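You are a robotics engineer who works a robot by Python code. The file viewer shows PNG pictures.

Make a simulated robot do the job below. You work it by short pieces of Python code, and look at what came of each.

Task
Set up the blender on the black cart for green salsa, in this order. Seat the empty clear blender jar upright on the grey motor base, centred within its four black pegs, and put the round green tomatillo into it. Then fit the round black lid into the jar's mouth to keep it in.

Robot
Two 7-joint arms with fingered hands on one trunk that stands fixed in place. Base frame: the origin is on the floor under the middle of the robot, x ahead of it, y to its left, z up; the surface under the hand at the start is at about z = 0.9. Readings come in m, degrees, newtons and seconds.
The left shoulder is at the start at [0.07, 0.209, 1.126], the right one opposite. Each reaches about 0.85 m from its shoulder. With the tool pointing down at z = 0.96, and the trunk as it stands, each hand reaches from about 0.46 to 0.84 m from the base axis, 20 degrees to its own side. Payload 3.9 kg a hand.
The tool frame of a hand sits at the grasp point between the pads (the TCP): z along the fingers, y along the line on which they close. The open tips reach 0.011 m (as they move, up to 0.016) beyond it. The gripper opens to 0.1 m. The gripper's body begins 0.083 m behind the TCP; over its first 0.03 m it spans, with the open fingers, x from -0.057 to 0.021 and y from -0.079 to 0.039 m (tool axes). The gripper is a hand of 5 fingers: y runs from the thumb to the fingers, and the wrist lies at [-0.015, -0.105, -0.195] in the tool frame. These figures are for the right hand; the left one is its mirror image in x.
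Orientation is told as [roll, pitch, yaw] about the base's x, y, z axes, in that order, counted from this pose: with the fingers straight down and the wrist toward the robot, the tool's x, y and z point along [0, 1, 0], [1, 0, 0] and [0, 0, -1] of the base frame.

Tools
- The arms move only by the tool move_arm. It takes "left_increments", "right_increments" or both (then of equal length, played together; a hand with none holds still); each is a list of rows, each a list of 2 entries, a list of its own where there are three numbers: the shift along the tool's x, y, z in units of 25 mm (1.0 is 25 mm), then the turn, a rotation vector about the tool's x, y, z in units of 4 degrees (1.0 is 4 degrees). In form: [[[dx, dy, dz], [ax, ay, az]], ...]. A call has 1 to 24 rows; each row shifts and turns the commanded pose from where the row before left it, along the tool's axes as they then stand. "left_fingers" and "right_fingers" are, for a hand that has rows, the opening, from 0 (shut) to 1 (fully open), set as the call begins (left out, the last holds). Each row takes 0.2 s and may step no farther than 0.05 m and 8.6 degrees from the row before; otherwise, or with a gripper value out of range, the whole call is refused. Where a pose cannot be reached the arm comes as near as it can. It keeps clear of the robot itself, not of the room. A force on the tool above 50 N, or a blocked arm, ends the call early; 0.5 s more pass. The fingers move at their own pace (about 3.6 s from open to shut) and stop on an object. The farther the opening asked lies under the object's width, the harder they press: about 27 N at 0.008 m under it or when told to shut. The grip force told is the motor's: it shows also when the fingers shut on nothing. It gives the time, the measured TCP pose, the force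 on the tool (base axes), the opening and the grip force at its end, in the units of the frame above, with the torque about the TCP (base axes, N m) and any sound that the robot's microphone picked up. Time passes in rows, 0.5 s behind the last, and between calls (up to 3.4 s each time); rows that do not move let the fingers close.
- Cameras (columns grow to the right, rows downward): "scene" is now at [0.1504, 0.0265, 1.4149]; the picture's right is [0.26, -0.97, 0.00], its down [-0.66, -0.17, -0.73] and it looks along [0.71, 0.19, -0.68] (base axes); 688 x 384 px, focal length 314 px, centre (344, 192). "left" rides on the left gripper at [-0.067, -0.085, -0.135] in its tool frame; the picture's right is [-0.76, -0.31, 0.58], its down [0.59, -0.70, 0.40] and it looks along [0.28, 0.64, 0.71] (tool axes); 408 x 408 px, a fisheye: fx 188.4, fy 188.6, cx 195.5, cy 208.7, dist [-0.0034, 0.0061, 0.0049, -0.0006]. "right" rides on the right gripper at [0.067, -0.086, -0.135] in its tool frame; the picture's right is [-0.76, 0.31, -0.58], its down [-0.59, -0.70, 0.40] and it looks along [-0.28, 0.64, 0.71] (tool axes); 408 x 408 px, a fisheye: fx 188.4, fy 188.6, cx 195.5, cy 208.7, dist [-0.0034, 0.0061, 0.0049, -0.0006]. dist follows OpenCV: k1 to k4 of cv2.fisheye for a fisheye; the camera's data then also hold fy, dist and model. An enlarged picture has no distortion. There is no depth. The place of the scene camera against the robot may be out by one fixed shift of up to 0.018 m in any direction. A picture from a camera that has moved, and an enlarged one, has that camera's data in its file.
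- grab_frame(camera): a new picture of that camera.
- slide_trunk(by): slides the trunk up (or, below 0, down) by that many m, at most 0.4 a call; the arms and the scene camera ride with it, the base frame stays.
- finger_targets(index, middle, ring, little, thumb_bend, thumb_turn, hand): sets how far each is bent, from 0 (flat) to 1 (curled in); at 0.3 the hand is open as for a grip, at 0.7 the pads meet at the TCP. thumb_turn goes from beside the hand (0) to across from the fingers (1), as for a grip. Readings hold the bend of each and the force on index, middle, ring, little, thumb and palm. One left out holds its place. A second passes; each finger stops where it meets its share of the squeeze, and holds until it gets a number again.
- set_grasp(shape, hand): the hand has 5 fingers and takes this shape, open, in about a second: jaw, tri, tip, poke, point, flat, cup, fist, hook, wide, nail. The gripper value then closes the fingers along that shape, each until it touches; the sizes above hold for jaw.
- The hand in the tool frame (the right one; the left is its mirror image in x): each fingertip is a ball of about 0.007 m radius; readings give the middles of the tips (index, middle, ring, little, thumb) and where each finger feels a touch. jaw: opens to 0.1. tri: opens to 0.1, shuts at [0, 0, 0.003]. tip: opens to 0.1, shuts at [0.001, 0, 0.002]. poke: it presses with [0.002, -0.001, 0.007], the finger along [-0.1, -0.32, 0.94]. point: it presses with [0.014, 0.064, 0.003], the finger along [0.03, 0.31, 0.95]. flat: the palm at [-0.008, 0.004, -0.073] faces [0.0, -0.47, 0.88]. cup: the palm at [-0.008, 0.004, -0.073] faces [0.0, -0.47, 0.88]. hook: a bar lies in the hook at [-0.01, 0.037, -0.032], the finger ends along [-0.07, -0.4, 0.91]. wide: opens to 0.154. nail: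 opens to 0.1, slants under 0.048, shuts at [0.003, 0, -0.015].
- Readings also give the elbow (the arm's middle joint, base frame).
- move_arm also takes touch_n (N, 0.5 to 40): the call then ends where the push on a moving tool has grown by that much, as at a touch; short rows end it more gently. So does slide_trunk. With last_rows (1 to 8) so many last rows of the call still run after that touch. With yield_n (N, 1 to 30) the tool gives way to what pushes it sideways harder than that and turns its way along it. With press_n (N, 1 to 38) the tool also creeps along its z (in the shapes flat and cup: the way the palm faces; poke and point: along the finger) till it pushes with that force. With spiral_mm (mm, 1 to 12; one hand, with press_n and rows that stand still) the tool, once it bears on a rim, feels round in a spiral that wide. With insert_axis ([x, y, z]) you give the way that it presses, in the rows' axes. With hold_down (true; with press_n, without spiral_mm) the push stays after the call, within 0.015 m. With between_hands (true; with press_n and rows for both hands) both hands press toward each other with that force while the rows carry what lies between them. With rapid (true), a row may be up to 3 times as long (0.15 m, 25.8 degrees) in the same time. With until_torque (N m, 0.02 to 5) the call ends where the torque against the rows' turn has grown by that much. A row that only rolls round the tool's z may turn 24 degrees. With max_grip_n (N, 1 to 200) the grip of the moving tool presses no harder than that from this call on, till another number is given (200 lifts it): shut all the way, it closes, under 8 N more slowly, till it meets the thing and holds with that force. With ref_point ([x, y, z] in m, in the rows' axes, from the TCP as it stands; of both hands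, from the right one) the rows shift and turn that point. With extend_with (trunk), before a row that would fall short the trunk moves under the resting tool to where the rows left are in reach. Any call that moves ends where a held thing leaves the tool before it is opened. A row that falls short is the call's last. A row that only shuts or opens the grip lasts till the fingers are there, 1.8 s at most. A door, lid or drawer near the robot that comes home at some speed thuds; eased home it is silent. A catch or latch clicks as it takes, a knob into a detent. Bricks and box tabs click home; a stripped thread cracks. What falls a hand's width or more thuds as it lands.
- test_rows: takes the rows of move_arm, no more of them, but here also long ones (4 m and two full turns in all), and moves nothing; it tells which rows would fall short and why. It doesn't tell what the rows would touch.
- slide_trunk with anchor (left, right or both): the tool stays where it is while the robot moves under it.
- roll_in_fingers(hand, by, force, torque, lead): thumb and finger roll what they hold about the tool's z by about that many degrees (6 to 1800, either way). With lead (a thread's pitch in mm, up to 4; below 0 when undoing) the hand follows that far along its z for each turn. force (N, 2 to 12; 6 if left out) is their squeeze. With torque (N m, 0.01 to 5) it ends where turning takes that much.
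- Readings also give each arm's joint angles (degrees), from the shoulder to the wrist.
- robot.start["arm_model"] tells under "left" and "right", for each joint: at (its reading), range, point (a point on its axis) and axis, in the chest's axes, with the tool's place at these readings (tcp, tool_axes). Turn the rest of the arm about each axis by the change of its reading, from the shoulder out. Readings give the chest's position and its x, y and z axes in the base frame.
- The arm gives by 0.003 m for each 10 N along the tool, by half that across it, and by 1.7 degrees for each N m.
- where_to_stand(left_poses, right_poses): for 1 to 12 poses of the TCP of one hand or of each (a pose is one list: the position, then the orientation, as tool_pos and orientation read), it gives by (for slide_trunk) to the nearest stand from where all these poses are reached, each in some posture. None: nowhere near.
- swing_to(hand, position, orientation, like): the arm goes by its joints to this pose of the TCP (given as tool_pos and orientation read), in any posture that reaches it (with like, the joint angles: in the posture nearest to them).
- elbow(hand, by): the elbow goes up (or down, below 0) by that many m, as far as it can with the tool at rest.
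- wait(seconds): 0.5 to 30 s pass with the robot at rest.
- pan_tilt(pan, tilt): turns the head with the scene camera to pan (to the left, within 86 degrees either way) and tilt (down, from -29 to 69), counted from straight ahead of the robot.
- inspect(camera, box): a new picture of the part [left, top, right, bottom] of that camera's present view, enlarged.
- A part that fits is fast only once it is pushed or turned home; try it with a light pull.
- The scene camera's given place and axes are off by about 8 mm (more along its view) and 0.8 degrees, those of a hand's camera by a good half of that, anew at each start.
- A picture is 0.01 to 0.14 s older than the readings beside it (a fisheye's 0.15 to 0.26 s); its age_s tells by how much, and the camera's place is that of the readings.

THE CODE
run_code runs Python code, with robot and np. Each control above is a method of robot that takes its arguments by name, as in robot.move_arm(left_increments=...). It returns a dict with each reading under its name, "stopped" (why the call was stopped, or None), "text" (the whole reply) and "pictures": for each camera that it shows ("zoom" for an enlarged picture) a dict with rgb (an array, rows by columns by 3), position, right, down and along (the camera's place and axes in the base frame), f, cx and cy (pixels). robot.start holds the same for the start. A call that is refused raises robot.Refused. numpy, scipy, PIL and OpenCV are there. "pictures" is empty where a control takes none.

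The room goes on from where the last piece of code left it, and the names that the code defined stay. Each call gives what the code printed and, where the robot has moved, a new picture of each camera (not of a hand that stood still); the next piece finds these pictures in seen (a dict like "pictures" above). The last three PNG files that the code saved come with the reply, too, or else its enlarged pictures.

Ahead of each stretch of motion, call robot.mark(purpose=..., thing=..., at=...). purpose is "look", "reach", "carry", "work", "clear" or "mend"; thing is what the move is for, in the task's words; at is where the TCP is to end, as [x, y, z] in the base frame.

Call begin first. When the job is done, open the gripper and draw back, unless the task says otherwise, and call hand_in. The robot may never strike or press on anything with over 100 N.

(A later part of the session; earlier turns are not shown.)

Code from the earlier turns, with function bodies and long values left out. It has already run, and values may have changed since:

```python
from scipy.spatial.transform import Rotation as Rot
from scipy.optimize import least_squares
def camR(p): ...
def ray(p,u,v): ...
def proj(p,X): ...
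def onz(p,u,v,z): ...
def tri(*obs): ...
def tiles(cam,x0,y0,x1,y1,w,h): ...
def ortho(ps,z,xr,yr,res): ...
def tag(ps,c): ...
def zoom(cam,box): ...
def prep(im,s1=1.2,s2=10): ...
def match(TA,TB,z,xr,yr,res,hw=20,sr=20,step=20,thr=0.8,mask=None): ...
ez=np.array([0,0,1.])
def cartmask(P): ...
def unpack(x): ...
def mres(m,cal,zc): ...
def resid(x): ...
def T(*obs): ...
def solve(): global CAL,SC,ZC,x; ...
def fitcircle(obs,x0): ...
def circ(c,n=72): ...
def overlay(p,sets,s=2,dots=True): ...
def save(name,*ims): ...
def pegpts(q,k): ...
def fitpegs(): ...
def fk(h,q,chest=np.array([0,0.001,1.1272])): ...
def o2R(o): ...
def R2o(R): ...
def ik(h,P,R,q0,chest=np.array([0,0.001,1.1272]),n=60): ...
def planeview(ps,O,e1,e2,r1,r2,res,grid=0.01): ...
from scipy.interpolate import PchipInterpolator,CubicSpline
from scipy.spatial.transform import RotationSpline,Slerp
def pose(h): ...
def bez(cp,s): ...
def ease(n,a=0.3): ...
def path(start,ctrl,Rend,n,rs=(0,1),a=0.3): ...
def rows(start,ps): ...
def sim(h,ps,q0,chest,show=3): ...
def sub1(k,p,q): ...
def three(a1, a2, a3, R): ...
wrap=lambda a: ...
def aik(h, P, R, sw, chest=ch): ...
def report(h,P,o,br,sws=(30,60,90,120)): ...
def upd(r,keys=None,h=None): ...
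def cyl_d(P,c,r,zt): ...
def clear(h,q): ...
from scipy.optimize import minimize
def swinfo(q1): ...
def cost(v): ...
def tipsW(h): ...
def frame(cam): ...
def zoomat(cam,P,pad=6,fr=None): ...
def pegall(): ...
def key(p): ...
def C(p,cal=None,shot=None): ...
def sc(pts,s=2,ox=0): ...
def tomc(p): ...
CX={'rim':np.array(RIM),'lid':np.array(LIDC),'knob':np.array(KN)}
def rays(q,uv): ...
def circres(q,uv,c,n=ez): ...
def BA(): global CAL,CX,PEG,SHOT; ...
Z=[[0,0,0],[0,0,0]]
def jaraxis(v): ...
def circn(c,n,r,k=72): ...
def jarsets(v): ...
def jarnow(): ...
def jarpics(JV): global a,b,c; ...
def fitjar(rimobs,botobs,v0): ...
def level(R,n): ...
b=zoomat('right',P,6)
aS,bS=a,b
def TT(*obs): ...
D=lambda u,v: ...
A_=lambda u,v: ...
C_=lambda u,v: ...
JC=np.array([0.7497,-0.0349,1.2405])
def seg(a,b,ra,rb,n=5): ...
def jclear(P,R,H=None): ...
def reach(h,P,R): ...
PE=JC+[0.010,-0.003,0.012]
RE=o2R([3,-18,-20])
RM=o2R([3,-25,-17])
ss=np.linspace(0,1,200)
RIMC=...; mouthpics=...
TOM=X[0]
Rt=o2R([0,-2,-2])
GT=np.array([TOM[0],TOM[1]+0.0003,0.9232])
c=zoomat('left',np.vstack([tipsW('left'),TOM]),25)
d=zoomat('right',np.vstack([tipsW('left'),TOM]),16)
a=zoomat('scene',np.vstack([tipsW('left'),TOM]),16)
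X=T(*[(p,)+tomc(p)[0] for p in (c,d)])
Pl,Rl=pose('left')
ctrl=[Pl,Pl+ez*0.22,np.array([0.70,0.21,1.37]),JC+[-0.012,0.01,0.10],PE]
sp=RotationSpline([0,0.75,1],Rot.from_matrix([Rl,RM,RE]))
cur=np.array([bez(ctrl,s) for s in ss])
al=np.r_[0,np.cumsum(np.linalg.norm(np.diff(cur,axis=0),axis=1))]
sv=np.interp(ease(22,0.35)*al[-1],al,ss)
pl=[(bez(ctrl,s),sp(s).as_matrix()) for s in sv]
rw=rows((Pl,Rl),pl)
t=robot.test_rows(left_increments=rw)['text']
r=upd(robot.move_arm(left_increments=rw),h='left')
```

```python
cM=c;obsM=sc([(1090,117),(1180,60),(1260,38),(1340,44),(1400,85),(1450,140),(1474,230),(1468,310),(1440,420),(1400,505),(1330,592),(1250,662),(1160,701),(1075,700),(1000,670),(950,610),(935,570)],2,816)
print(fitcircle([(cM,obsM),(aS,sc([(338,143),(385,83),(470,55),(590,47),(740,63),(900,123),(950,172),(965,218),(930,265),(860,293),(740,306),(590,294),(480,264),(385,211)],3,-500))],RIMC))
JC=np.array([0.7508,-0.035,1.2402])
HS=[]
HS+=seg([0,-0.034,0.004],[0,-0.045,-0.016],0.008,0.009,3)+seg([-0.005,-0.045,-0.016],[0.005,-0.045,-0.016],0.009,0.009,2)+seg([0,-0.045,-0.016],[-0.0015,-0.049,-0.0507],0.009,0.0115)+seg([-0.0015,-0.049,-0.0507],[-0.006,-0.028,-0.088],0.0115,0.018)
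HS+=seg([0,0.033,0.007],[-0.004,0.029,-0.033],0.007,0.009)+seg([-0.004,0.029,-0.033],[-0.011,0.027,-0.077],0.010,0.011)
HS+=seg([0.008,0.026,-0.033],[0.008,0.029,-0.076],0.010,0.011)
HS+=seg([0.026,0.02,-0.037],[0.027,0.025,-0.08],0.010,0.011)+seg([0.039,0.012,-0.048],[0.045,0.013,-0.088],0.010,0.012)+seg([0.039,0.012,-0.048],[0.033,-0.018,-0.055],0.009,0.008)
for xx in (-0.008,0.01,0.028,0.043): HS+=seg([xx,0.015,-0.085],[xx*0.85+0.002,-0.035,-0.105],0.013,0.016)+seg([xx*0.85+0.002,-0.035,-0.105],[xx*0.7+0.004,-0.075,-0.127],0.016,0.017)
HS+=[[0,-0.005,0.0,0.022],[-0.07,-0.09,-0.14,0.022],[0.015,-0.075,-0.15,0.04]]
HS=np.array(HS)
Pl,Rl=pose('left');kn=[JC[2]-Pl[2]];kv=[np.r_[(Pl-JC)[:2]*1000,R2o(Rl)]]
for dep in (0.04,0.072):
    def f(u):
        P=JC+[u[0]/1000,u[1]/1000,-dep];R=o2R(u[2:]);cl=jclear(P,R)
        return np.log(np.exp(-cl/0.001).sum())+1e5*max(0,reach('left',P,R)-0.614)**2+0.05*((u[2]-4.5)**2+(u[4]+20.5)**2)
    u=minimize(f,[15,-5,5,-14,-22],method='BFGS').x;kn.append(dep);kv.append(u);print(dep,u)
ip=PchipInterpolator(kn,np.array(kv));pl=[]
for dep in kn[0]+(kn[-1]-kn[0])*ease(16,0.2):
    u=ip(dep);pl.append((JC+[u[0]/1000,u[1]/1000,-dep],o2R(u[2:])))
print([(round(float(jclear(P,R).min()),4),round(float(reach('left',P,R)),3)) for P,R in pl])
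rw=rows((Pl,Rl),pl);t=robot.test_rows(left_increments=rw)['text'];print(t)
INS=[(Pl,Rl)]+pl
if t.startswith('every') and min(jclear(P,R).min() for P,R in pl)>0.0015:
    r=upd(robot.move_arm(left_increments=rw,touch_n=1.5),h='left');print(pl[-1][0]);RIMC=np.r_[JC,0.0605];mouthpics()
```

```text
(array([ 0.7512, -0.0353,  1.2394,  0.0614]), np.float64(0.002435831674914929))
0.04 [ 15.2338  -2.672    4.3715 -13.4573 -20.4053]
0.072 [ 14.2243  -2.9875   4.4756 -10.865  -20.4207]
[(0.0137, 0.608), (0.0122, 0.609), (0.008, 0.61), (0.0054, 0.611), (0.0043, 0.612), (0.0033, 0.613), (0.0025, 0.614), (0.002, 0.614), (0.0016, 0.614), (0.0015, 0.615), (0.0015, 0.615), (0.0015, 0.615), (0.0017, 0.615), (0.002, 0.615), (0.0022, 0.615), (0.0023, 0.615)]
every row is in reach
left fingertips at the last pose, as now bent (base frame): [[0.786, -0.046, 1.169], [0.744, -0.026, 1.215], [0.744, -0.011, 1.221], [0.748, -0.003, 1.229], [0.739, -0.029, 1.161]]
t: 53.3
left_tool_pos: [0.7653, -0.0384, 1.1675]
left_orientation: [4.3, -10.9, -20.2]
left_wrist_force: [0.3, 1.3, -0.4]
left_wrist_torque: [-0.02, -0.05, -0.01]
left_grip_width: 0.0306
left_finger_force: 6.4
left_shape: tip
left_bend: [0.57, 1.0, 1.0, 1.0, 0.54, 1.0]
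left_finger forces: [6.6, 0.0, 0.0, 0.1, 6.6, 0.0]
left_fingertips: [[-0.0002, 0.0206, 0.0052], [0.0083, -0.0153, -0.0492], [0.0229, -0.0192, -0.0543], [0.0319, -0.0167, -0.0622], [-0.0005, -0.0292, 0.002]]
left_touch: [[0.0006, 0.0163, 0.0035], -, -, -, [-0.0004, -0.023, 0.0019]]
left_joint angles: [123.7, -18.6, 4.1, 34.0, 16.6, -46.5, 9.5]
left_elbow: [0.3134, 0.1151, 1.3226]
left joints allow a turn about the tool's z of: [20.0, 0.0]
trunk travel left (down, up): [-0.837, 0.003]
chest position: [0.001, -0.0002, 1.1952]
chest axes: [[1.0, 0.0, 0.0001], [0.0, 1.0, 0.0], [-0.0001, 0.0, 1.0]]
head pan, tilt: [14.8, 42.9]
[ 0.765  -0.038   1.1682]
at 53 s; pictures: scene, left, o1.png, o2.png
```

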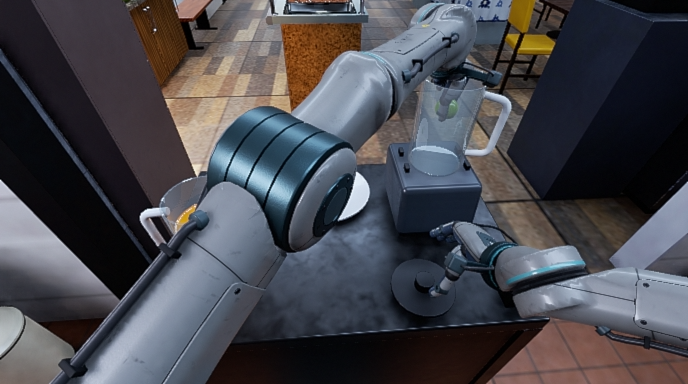

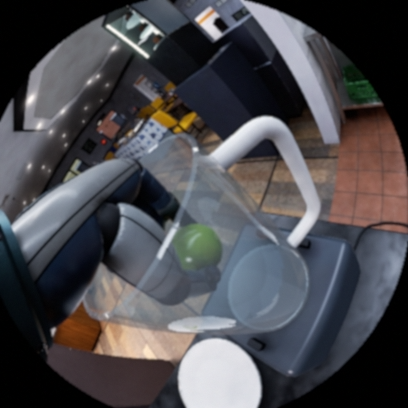

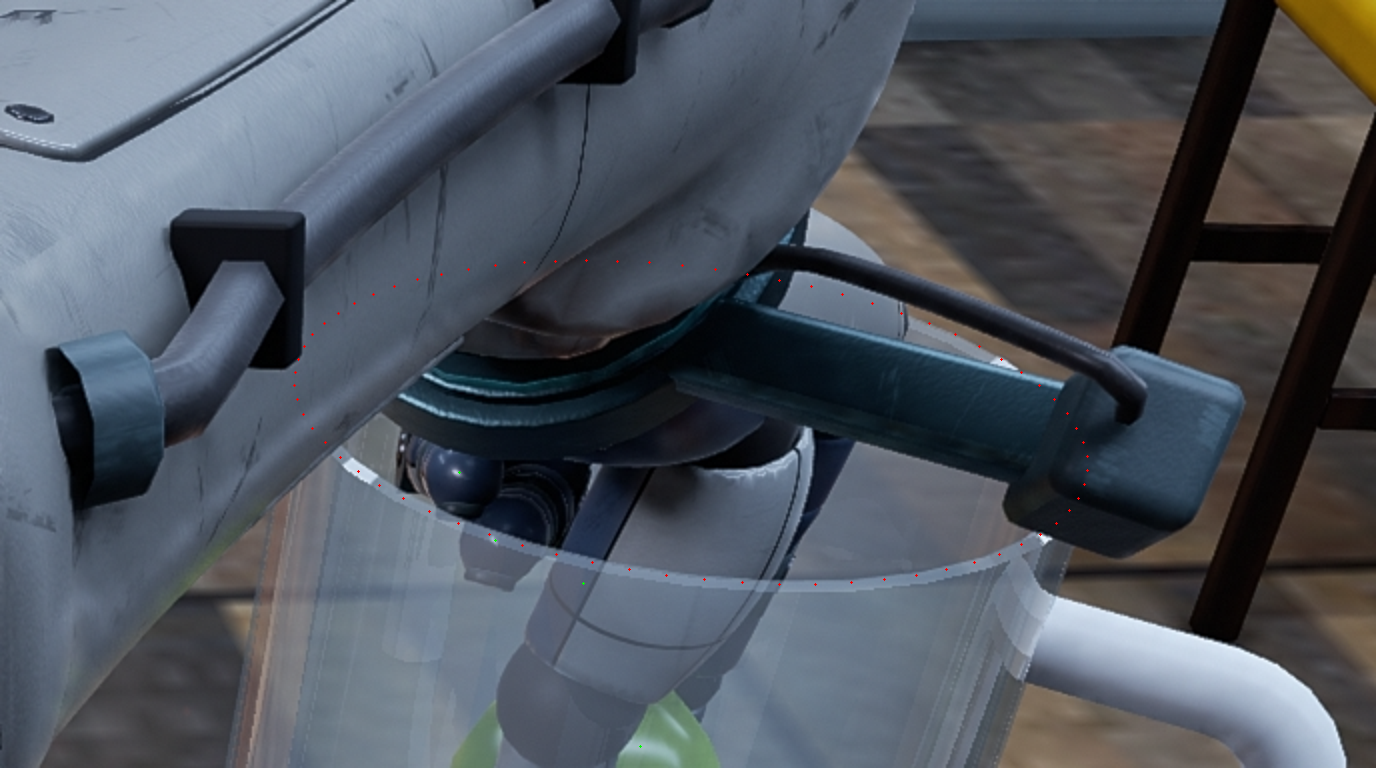

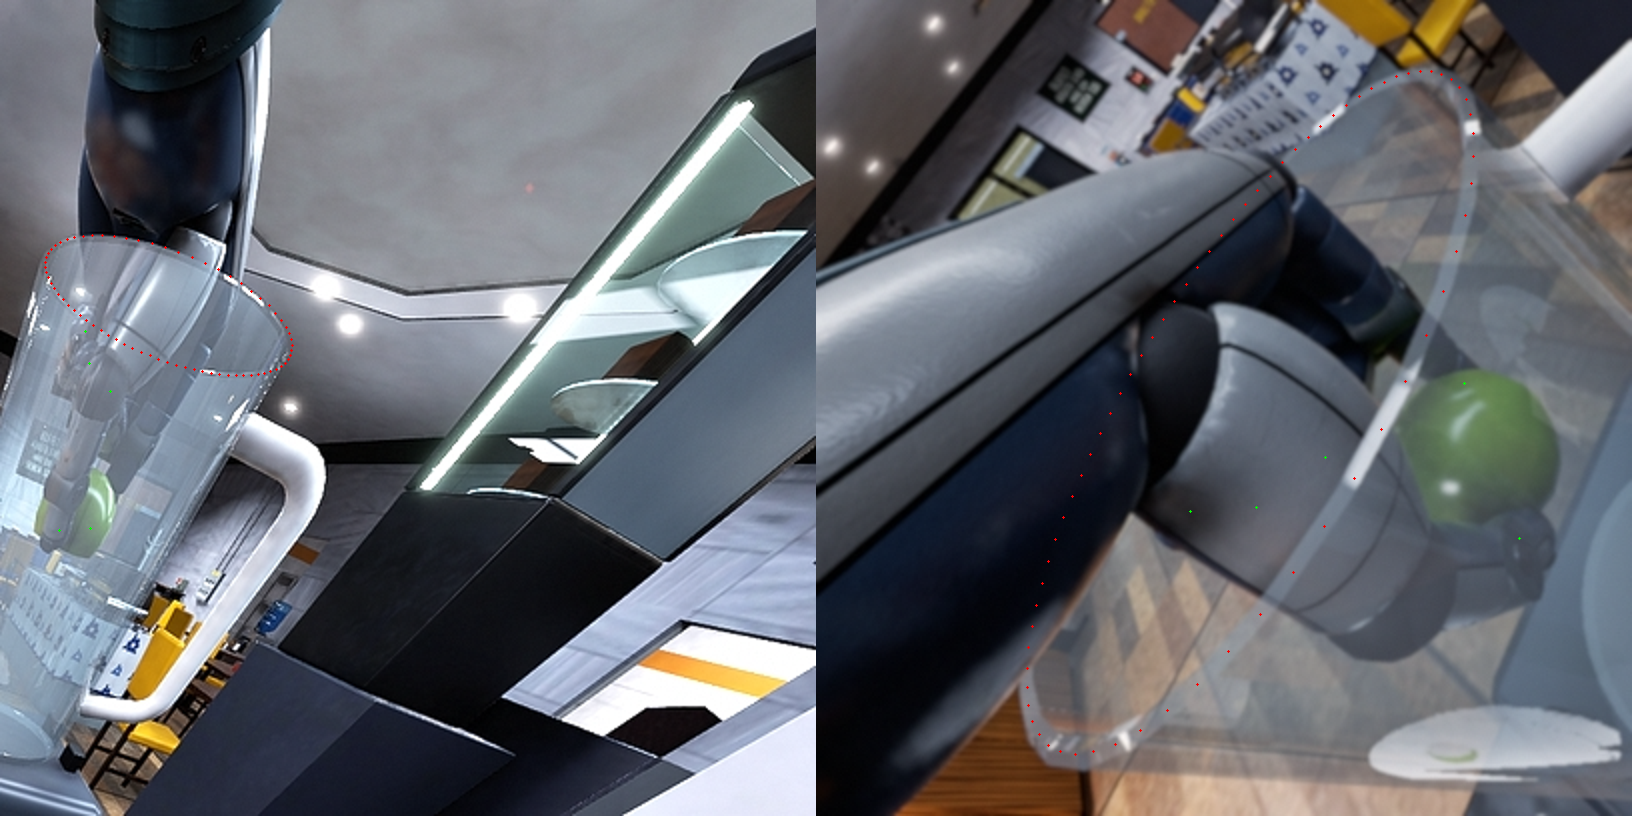

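```python
WAITL=np.array([0.68,0.22,1.29]);RW=o2R([0,-25,-25])
robot.mark(purpose='clear',thing='round green tomatillo',at=WAITL.tolist())
r=upd(robot.move_arm(left_increments=[Z,Z],left_fingers=0.49),h='left')
Pl,Rl=pose('left')
out=[]
for dep in (0.069,0.062,0.052,0.040,0.026,0.010,-0.008):
    u=ip(dep);out.append((JC+[u[0]/1000,u[1]/1000,-dep],o2R(u[2:])))
ctrl=[out[-1][0],JC+[-0.008,0.003,0.085],np.array([0.70,0.12,1.315]),WAITL]
sp=RotationSpline([0,0.35,1],Rot.from_matrix([out[-1][1],o2R([3,-25,-20]),RW]))
cur=np.array([bez(ctrl,s) for s in ss]);al=np.r_[0,np.cumsum(np.linalg.norm(np.diff(cur,axis=0),axis=1))]
w=np.cumsum([20,24,29,34,38,40,38,33,25,14,5.]);sv=np.interp(w/w[-1]*al[-1],al,ss);out+=[(bez(ctrl,s),sp(s).as_matrix()) for s in sv]
print([(round(float(jclear(P,R).min()),4),round(float(reach('left',P,R)),3)) for P,R in out])
rw=rows(INS[-1],out);print(robot.test_rows(left_increments=rw)['text'])
```

```text
t: 55.4
left_tool_pos: [0.7656, -0.0385, 1.1677]
left_orientation: [4.3, -10.9, -20.2]
left_wrist_force: [0.2, 0.2, 0.1]
left_mean force: [-0.06, 0.0, -0.18]
left_wrist_torque: [0.02, 0.01, 0.01]
left_grip_width: 0.0539
left_finger_force: 0.0
left_shape: tip
left_bend: [0.49, 0.91, 0.94, 0.96, 0.5, 1.0]
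left_finger forces: [0.0, 0.0, 0.1, 0.0, 0.1, 0.1]
left_fingertips: [[0.0005, 0.0321, 0.0029], [0.0078, -0.0111, -0.0337], [0.0225, -0.0173, -0.0401], [0.0328, -0.016, -0.0491], [0.0001, -0.0326, 0.0031]]
left_joint angles: [123.6, -18.5, 4.0, 33.8, 16.7, -46.6, 9.5]
left_elbow: [0.3105, 0.1123, 1.3227]
left joints allow a turn about the tool's z of: [20.0, 0.0]
trunk travel left (down, up): [-0.837, 0.003]
chest position: [0.0011, -0.0002, 1.1952]
chest axes: [[1.0, 0.0, 0.0], [0.0, 1.0, 0.0], [0.0, 0.0, 1.0]]
head pan, tilt: [14.8, 42.9]
[(0.002, 0.615), (0.0017, 0.615), (0.0015, 0.615), (0.0016, 0.615), (0.0023, 0.614), (0.0044, 0.612), (0.0124, 0.609), (0.0205, 0.603), (0.0244, 0.59), (0.0317, 0.573), (0.0434, 0.555), (0.0641, 0.541), (0.0931, 0.53), (0.1239, 0.523), (0.1501, 0.52), (0.1702, 0.519), (0.1817, 0.518), (0.1859, 0.518)]
every row is in reach
left fingertips at the last pose, as now bent (base frame): [[0.708, 0.207, 1.3], [0.661, 0.237, 1.314], [0.66, 0.254, 1.319], [0.662, 0.265, 1.327], [0.655, 0.231, 1.273]]
at 55 s; pictures: scene, left
```

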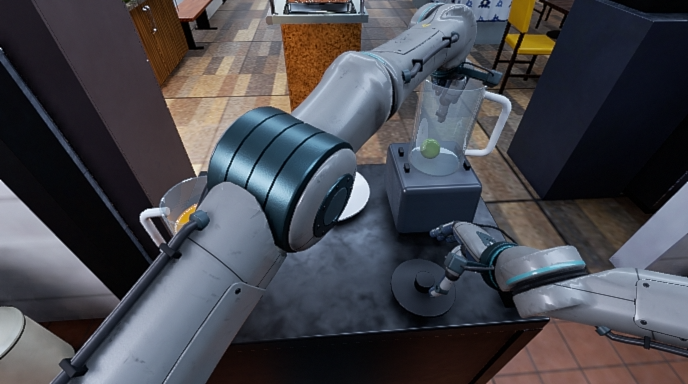

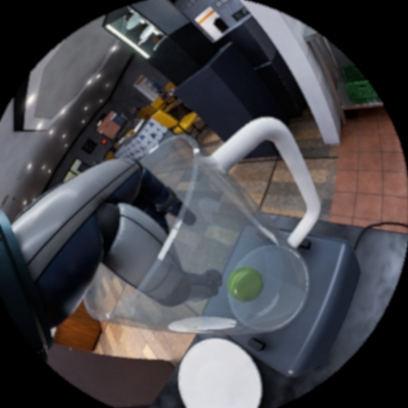

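```python
WAITL=np.array([0.69,0.22,1.23]);RW=o2R([0,-25,-25])
robot.mark(purpose='clear',thing='round green tomatillo',at=WAITL.tolist())
out=[]
for dep in (0.070,0.065,0.058,0.050,0.041,0.031,0.020,0.007,-0.008):
    u=ip(dep);out.append((JC+[u[0]/1000,u[1]/1000,-dep],o2R(u[2:])))
ctrl=[out[-1][0],JC+[-0.008,0.003,0.085],np.array([0.71,0.12,1.32]),WAITL]
cur=np.array([bez(ctrl,s) for s in ss]);al=np.r_[0,np.cumsum(np.linalg.norm(np.diff(cur,axis=0),axis=1))]
w=np.cumsum([18,22,27,33,38,40,40,38,33,25,14,5.]);sv=np.interp(w/w[-1]*al[-1],al,ss);out+=[(bez(ctrl,s),sp(s).as_matrix()) for s in sv]
print([(round(float(jclear(P,R).min()),4)) for P,R in out])
rw=rows(INS[-1],out);t=robot.test_rows(left_increments=rw)['text'];assert t.startswith('every'),t
r=upd(robot.move_arm(left_increments=rw,left_fingers=0.38))
JV=np.r_[JC-ez*0.2,0,0];jarpics(JV)
```

```text
[0.0021, 0.0018, 0.0016, 0.0015, 0.0016, 0.0019, 0.0029, 0.0049, 0.0124, 0.0193, 0.0243, 0.028, 0.0368, 0.05, 0.0723, 0.0989, 0.1234, 0.1452, 0.1622, 0.1718, 0.1753]
t: 59.9
left_tool_pos: [0.6903, 0.2181, 1.2287]
left_orientation: [-0.4, -25.1, -24.7]
left_wrist_force: [-0.1, 0.6, 0.9]
left_wrist_torque: [-0.02, -0.02, -0.02]
left_grip_width: 0.0331
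left_finger_force: 0.0
left_shape: tip
left_bend: [0.53, 0.91, 0.94, 0.96, 0.55, 1.0]
left_finger forces: [0.0, 0.1, 0.1, 0.0, 0.0, 0.0]
left_fingertips: [[-0.0007, 0.0263, 0.0038], [0.0075, -0.0119, -0.0317], [0.0242, -0.0168, -0.0401], [0.0334, -0.0167, -0.0479], [0.0, -0.0275, 0.0031]]
left_joint angles: [154.4, 31.0, 15.3, 84.4, 10.7, -23.8, -38.6]
left_elbow: [0.2051, 0.3494, 1.4104]
right_tool_pos: [0.4965, -0.056, 1.0149]
right_orientation: [22.1, -5.8, 1.9]
right_wrist_force: [0.0, -0.1, 0.6]
right_wrist_torque: [0.0, 0.03, 0.01]
right_grip_width: 0.1
right_finger_force: 0.0
right_shape: jaw
right_bend: [0.3, 0.3, 0.3, 0.3, 0.3, 0.98]
right_finger forces: [0.0, 0.0, 0.1, 0.0, 0.0, 0.1]
right_fingertips: [[0.006, 0.0548, -0.0002], [-0.0111, 0.0574, 0.0036], [-0.028, 0.0567, 0.0], [-0.0425, 0.0528, -0.0214], [0.0, -0.0578, 0.0032]]
right_joint angles: [135.0, 49.1, 40.3, 131.8, -119.2, -42.6, 119.8]
right_elbow: [0.2277, -0.4136, 1.3241]
left joints allow a turn about the tool's z of: [70.0, -50.0]
trunk travel left (down, up): [-0.837, 0.003]
chest position: [0.0011, -0.0001, 1.1951]
chest axes: [[1.0, 0.0, 0.0], [0.0, 1.0, -0.0001], [0.0, 0.0001, 1.0]]
head pan, tilt: [14.8, 42.9]
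at 60 s; pictures: scene, left, o1.png, o2.png
```

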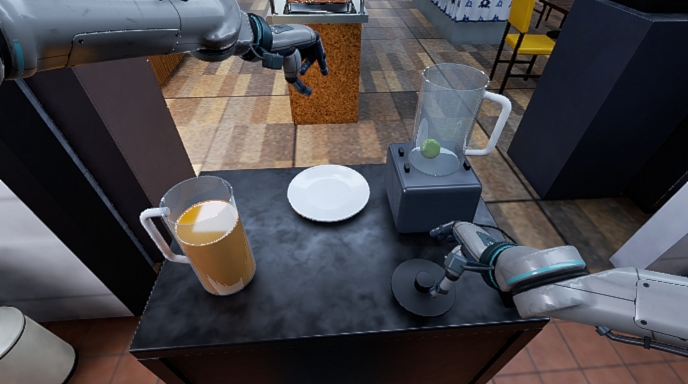

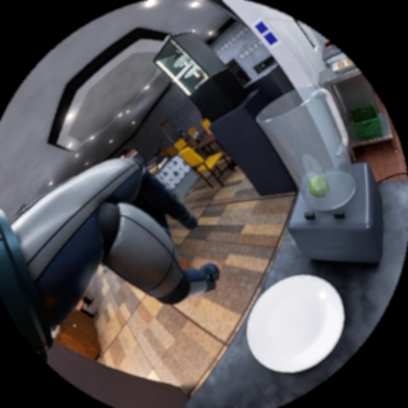

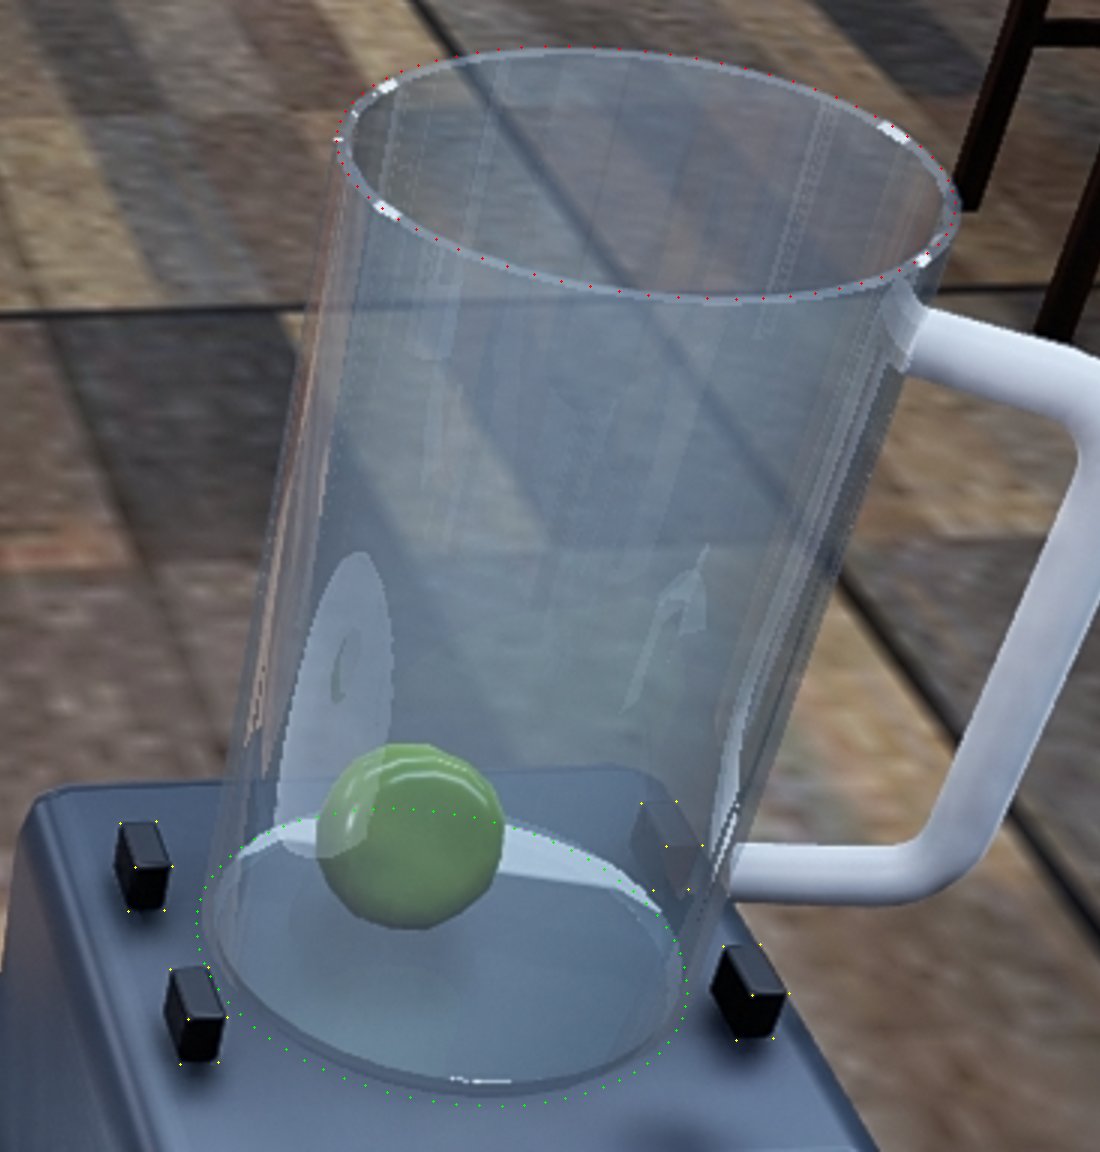

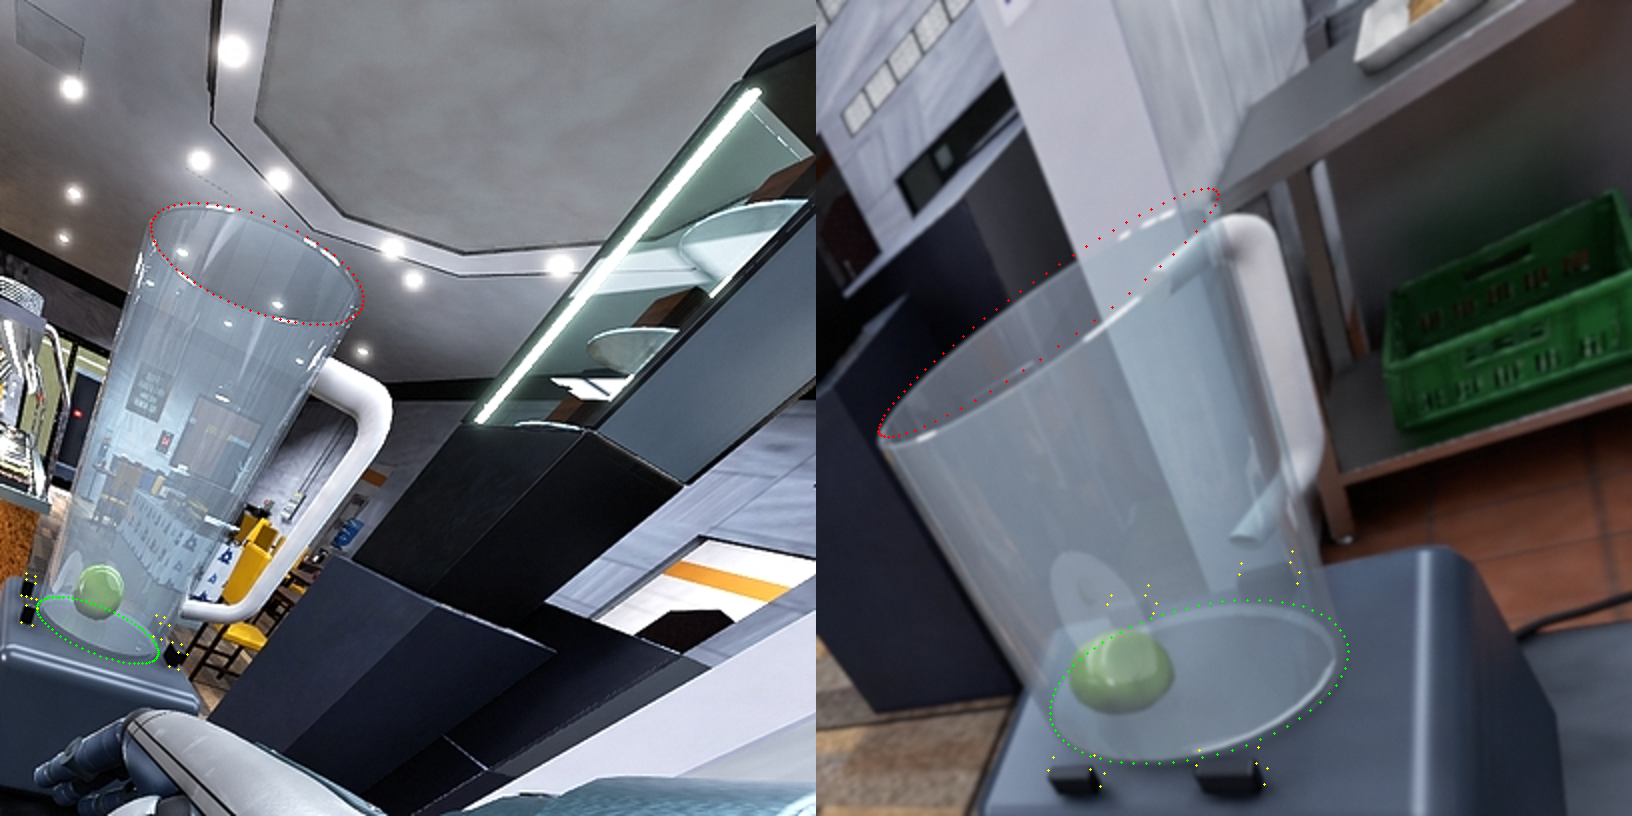

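```python
cW=c
KC=np.array([0.4987,-0.0496,0.9197])
Rk=o2R([27,-4,-6]);GK=KC+ez*0.0145-Rk[:,2]*0.005
robot.mark(purpose='reach',thing='round black lid',at=GK.round(3).tolist())
r=upd(robot.set_grasp(shape='tip',hand='right'),h='right')
Pr,Rr=pose('right');pr=path((Pr,Rr),[GK+ez*0.03,GK+ez*0.0005],Rk,8)
Rd=o2R([27,-4,-25]);PD=JC+ez*(0.0197+0.0145+0.015)-Rd[:,2]*0.005
pc=path(pr[-1],[GK+ez*0.25,PD+[-0.2,-0.02,0.06],PD],Rd,15)
t=robot.test_rows(right_increments=rows((Pr,Rr),pr+pc))['text'];print(t,reach('right',PD,Rd));assert t.startswith('every')
r=upd(robot.move_arm(right_increments=rows((Pr,Rr),pr),right_fingers=0.55),h='right');print(GK)
LIDC=CX['lid'];KN=CX['knob']
def lidpics(sets,X):
    global a,b
    a=zoomat('scene',X,8);b=zoomat('right',X,8)
    save('o1.png',overlay(a,sets));save('o2.png',overlay(b,sets,3))
lidpics([circ(LIDC),circ(KN,24),tipsW('right')],circ(LIDC))
```

```text
t: 60.8
right_tool_pos: [0.4964, -0.0561, 1.0149]
right_orientation: [22.1, -5.8, 1.9]
right_wrist_force: [0.0, -0.4, 0.5]
right_wrist_torque: [0.0, 0.02, 0.0]
right_grip_width: 0.0997
right_finger_force: 0.1
right_shape: tip
right_bend: [0.3, 0.87, 0.92, 0.9, 0.29, 0.98]
right_finger forces: [0.0, 0.1, 0.0, 0.0, 0.1, 0.0]
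right_fingertips: [[0.0006, 0.0548, -0.0001], [-0.0091, -0.0094, -0.0259], [-0.0251, -0.0157, -0.0372], [-0.0367, -0.0123, -0.04], [0.0, -0.0578, 0.0032]]
right_joint angles: [135.0, 49.1, 40.3, 131.8, -119.2, -42.6, 119.8]
right_elbow: [0.2277, -0.4136, 1.3241]
trunk travel left (down, up): [-0.837, 0.003]
chest position: [0.0011, -0.0002, 1.1951]
chest axes: [[1.0, 0.0, 0.0], [0.0, 1.0, 0.0], [0.0, 0.0, 1.0]]
head pan, tilt: [14.8, 42.9]
every row is in reach
right fingertips at the last pose, as now bent (base frame): [[0.798, -0.058, 1.298], [0.73, -0.05, 1.312], [0.716, -0.064, 1.314], [0.715, -0.076, 1.312], [0.696, -0.011, 1.286]] 0.6036588671993857
t: 62.8
right_tool_pos: [0.4978, -0.051, 0.9375]
right_orientation: [26.9, -4.2, -5.7]
right_wrist_force: [-0.5, 0.8, -0.2]
right_wrist_torque: [0.03, 0.03, 0.02]
right_grip_width: 0.0576
right_finger_force: 0.0
right_shape: tip
right_bend: [0.46, 0.91, 0.94, 0.96, 0.48, 1.0]
right_finger forces: [0.1, 0.0, 0.0, 0.0, 0.1, 0.1]
right_fingertips: [[0.0007, 0.0354, 0.0042], [-0.0093, -0.0121, -0.0325], [-0.0231, -0.0167, -0.041], [-0.0329, -0.0155, -0.0482], [0.0, -0.0358, 0.0032]]
right_joint angles: [115.8, 49.0, 44.5, 129.4, -139.1, -49.2, 141.0]
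right_elbow: [0.26, -0.4131, 1.2665]
right joints allow a turn about the tool's z of: [140.0, -170.0]
trunk travel left (down, up): [-0.837, 0.003]
chest position: [0.0013, -0.0001, 1.1951]
chest axes: [[1.0, 0.0, -0.0002], [0.0, 1.0, 0.0], [0.0002, 0.0, 1.0]]
head pan, tilt: [14.8, 42.9]
[ 0.4982 -0.0518  0.9386]
at 63 s; pictures: scene, right, o1.png, o2.png
```

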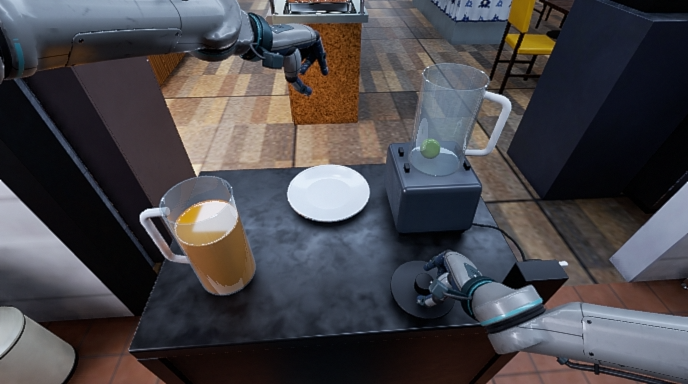

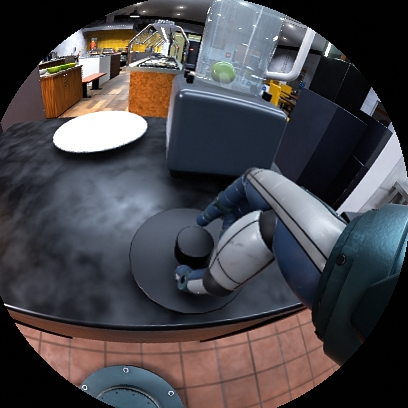

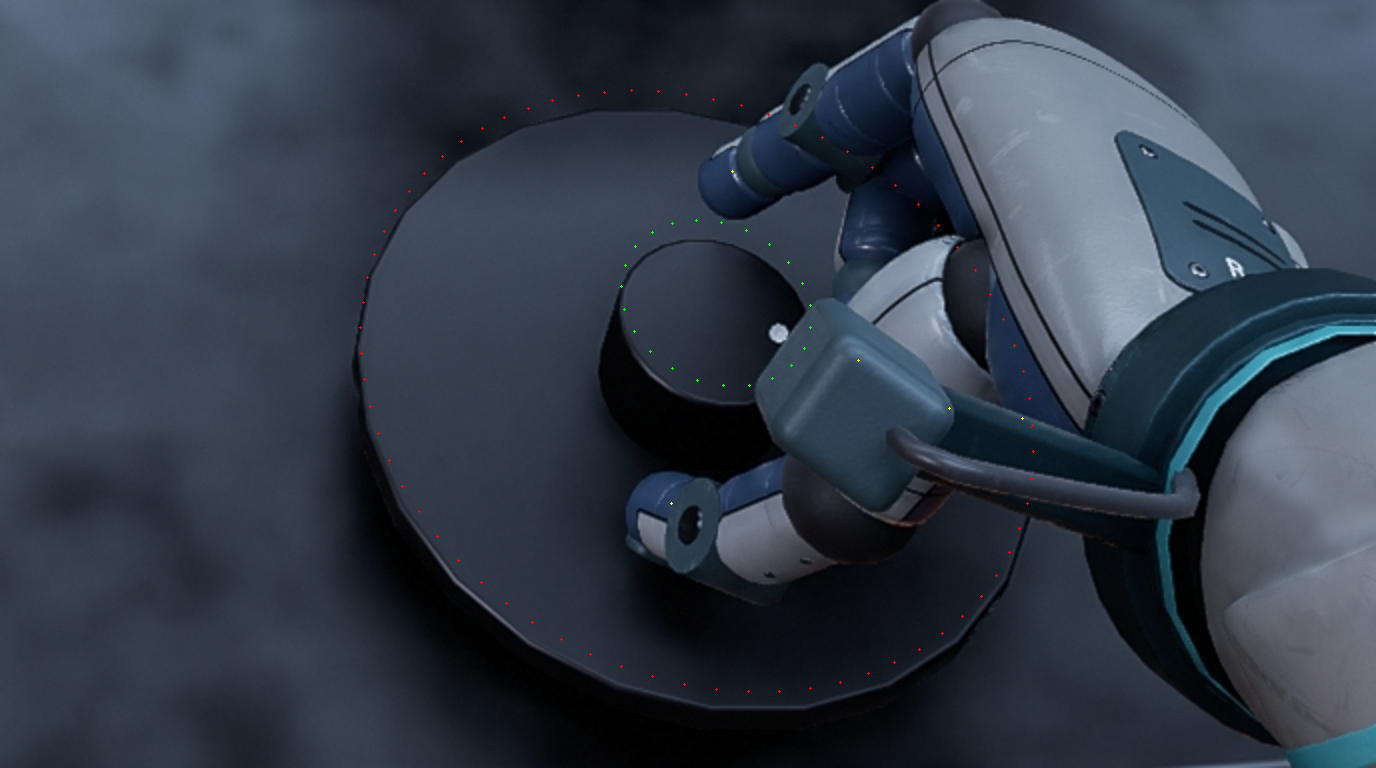

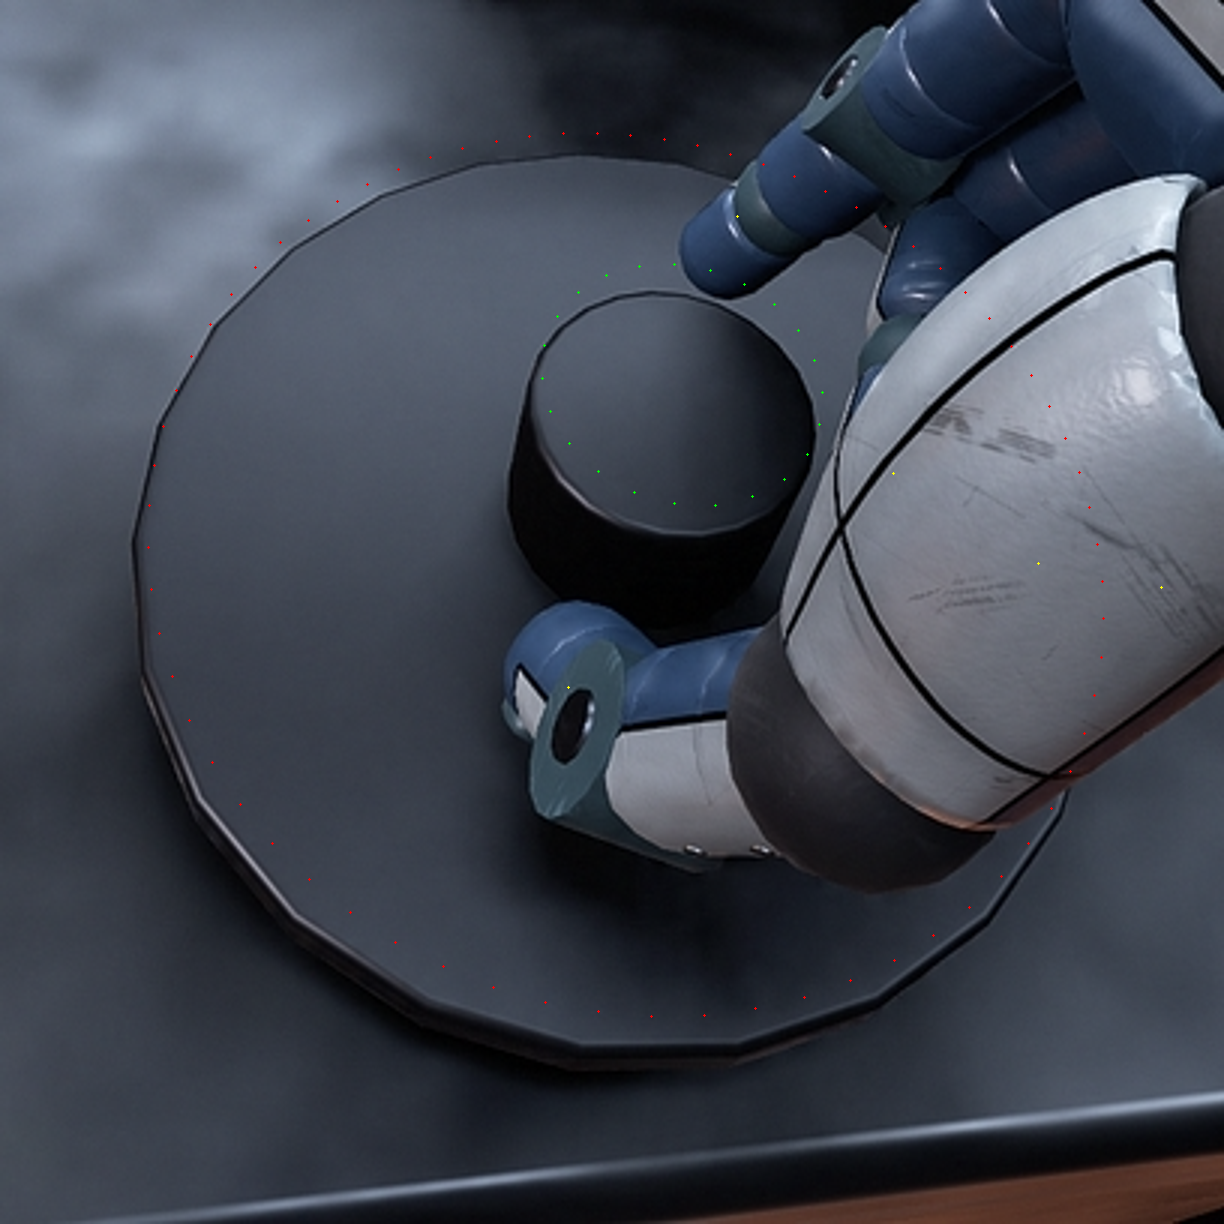

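```python
def fitlid(discobs,knobobs,v0,w=0.0):
    def f(v):
        B,n=jaraxis(v)
        return np.concatenate([circres(C(p),uv,np.r_[B,CX['lid'][3]],n) for p,uv in discobs]+[circres(C(p),uv,np.r_[B+0.0243*n,CX['knob'][3]],n) for p,uv in knobobs]+[w*v[3:5]])
    s=least_squares(f,v0,x_scale=0.01);B,n=jaraxis(s.x);print('disc',B,'axis',n,'tilt',np.degrees(np.arccos(n[2])).round(2),'rms',np.sqrt(np.mean(s.fun**2)).round(5));return s.x
dS=(a,sc([(357,345),(371,272),(406,207),(457,161),(523,127),(595,110),(672,110),(366,423),(400,503),(456,581),(533,646),(621,688),(714,708),(804,707),(888,686),(959,643),(1005,583)]))
dR=(b,sc([(136,544),(161,427),(216,326),(292,250),(380,198),(477,165),(577,154),(676,164),(146,675),(197,800),(294,916),(425,999),(581,1043),(738,1043),(880,997),(990,918),(1063,808)],3))
kS=(a,sc([(619,308),(640,260),(698,239),(760,258),(802,306),(735,406),(675,395),(633,353)]))
kR=(b,sc([(530,400),(560,326),(655,291),(750,320),(812,405),(795,492),(700,535),(600,507),(545,450)],3))
LV=fitlid([dS,dR],[kS,kR],np.r_[KC,0,0]);fitlid([dR],[kR],LV)
Pr,Rr=pose('right')
X=T((a,365,94),(b,727/3,252/3));print('index end',X,Rr.T@(X[0]-Pr))
X=T((a,801/2,97/2),(b,841/3,75/3));print('index pip',X,Rr.T@(X[0]-Pr))
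print('knob axis at grasp height in tool',Rr.T@(LV[:3]+ez*0.0135-Pr))
L4=frame('left');print(proj(C(L4),KC))
e=zoomat('scene',pegall(),30);save('o1.png',overlay(e,[pegall()]))
```

```text
disc [ 0.4954 -0.0496  0.9183] axis [0.004  0.0022 1.    ] tilt 0.26 rms 0.00023
disc [ 0.4954 -0.0495  0.9182] axis [0.0064 0.004  1.    ] tilt 0.43 rms 0.00018
index end (array([ 0.5382, -0.0531,  0.9238]), [0.0006, 0.0006]) [-0.0058  0.0393  0.0157]
index pip (array([ 0.5267, -0.0579,  0.9735]), [0.0002, 0.0002]) [ 0.0117  0.032  -0.0319]
knob axis at grasp height in tool [-0.0015 -0.003   0.0054]
[[442.973  250.0484]]
at 63 s; pictures: o1.png
```

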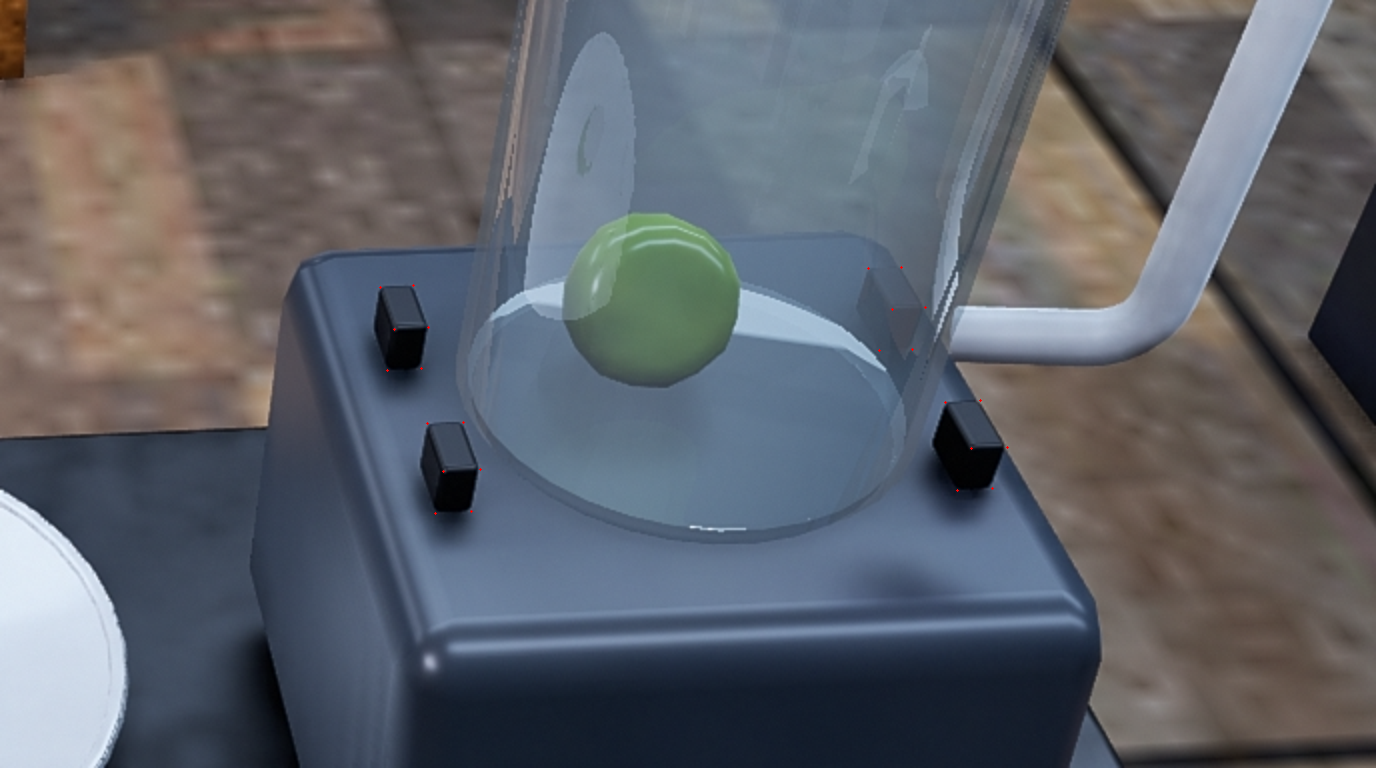

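```python
KC=LV[:3].copy()
rw=rows((Pr,Rr),[(Pr+[-0.0018,-0.0012,0.0],Rr)])
r=upd(robot.move_arm(right_increments=rw+[Z]*7,right_fingers=0.0,max_grip_n=14),h='right')
def lidsets(v):
    B,n=jaraxis(v);return [circn(B,n,0.0634),circn(B+0.0243*n,n,0.0174,24)]
lidpics(lidsets(LV)+[tipsW('right')],circ(LIDC))
```

```text
t: 64.9
right_tool_pos: [0.4946, -0.0525, 0.9375]
right_orientation: [26.9, -4.2, -5.7]
right_wrist_force: [0.0, -0.3, 0.2]
right_mean force: [-0.01, -0.07, -0.03]
right_wrist_torque: [0.01, 0.01, 0.0]
right_grip_width: 0.0313
right_finger_force: 9.2
right_shape: tip
right_bend: [0.56, 0.91, 0.94, 0.96, 0.55, 1.0]
right_finger forces: [0.6, 0.0, 0.0, 0.0, 0.8, 0.0]
right_fingertips: [[0.0003, 0.0219, 0.004], [-0.0084, -0.0114, -0.0319], [-0.0231, -0.0167, -0.041], [-0.0334, -0.016, -0.0485], [-0.0002, -0.0271, 0.0029]]
right_touch: [[0.0011, 0.0159, 0.0046], -, -, -, [0.0007, -0.0205, 0.0046]]
right_joint angles: [116.0, 49.5, 44.3, 129.8, -139.2, -49.3, 140.8]
right_elbow: [0.2613, -0.4164, 1.2648]
right joints allow a turn about the tool's z of: [140.0, -170.0]
trunk travel left (down, up): [-0.837, 0.003]
chest position: [0.001, -0.0002, 1.1951]
chest axes: [[1.0, 0.0, 0.0001], [0.0, 1.0, 0.0], [-0.0001, 0.0, 1.0]]
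head pan, tilt: [14.8, 42.9]
at 65 s; pictures: scene, right, o1.png, o2.png
```

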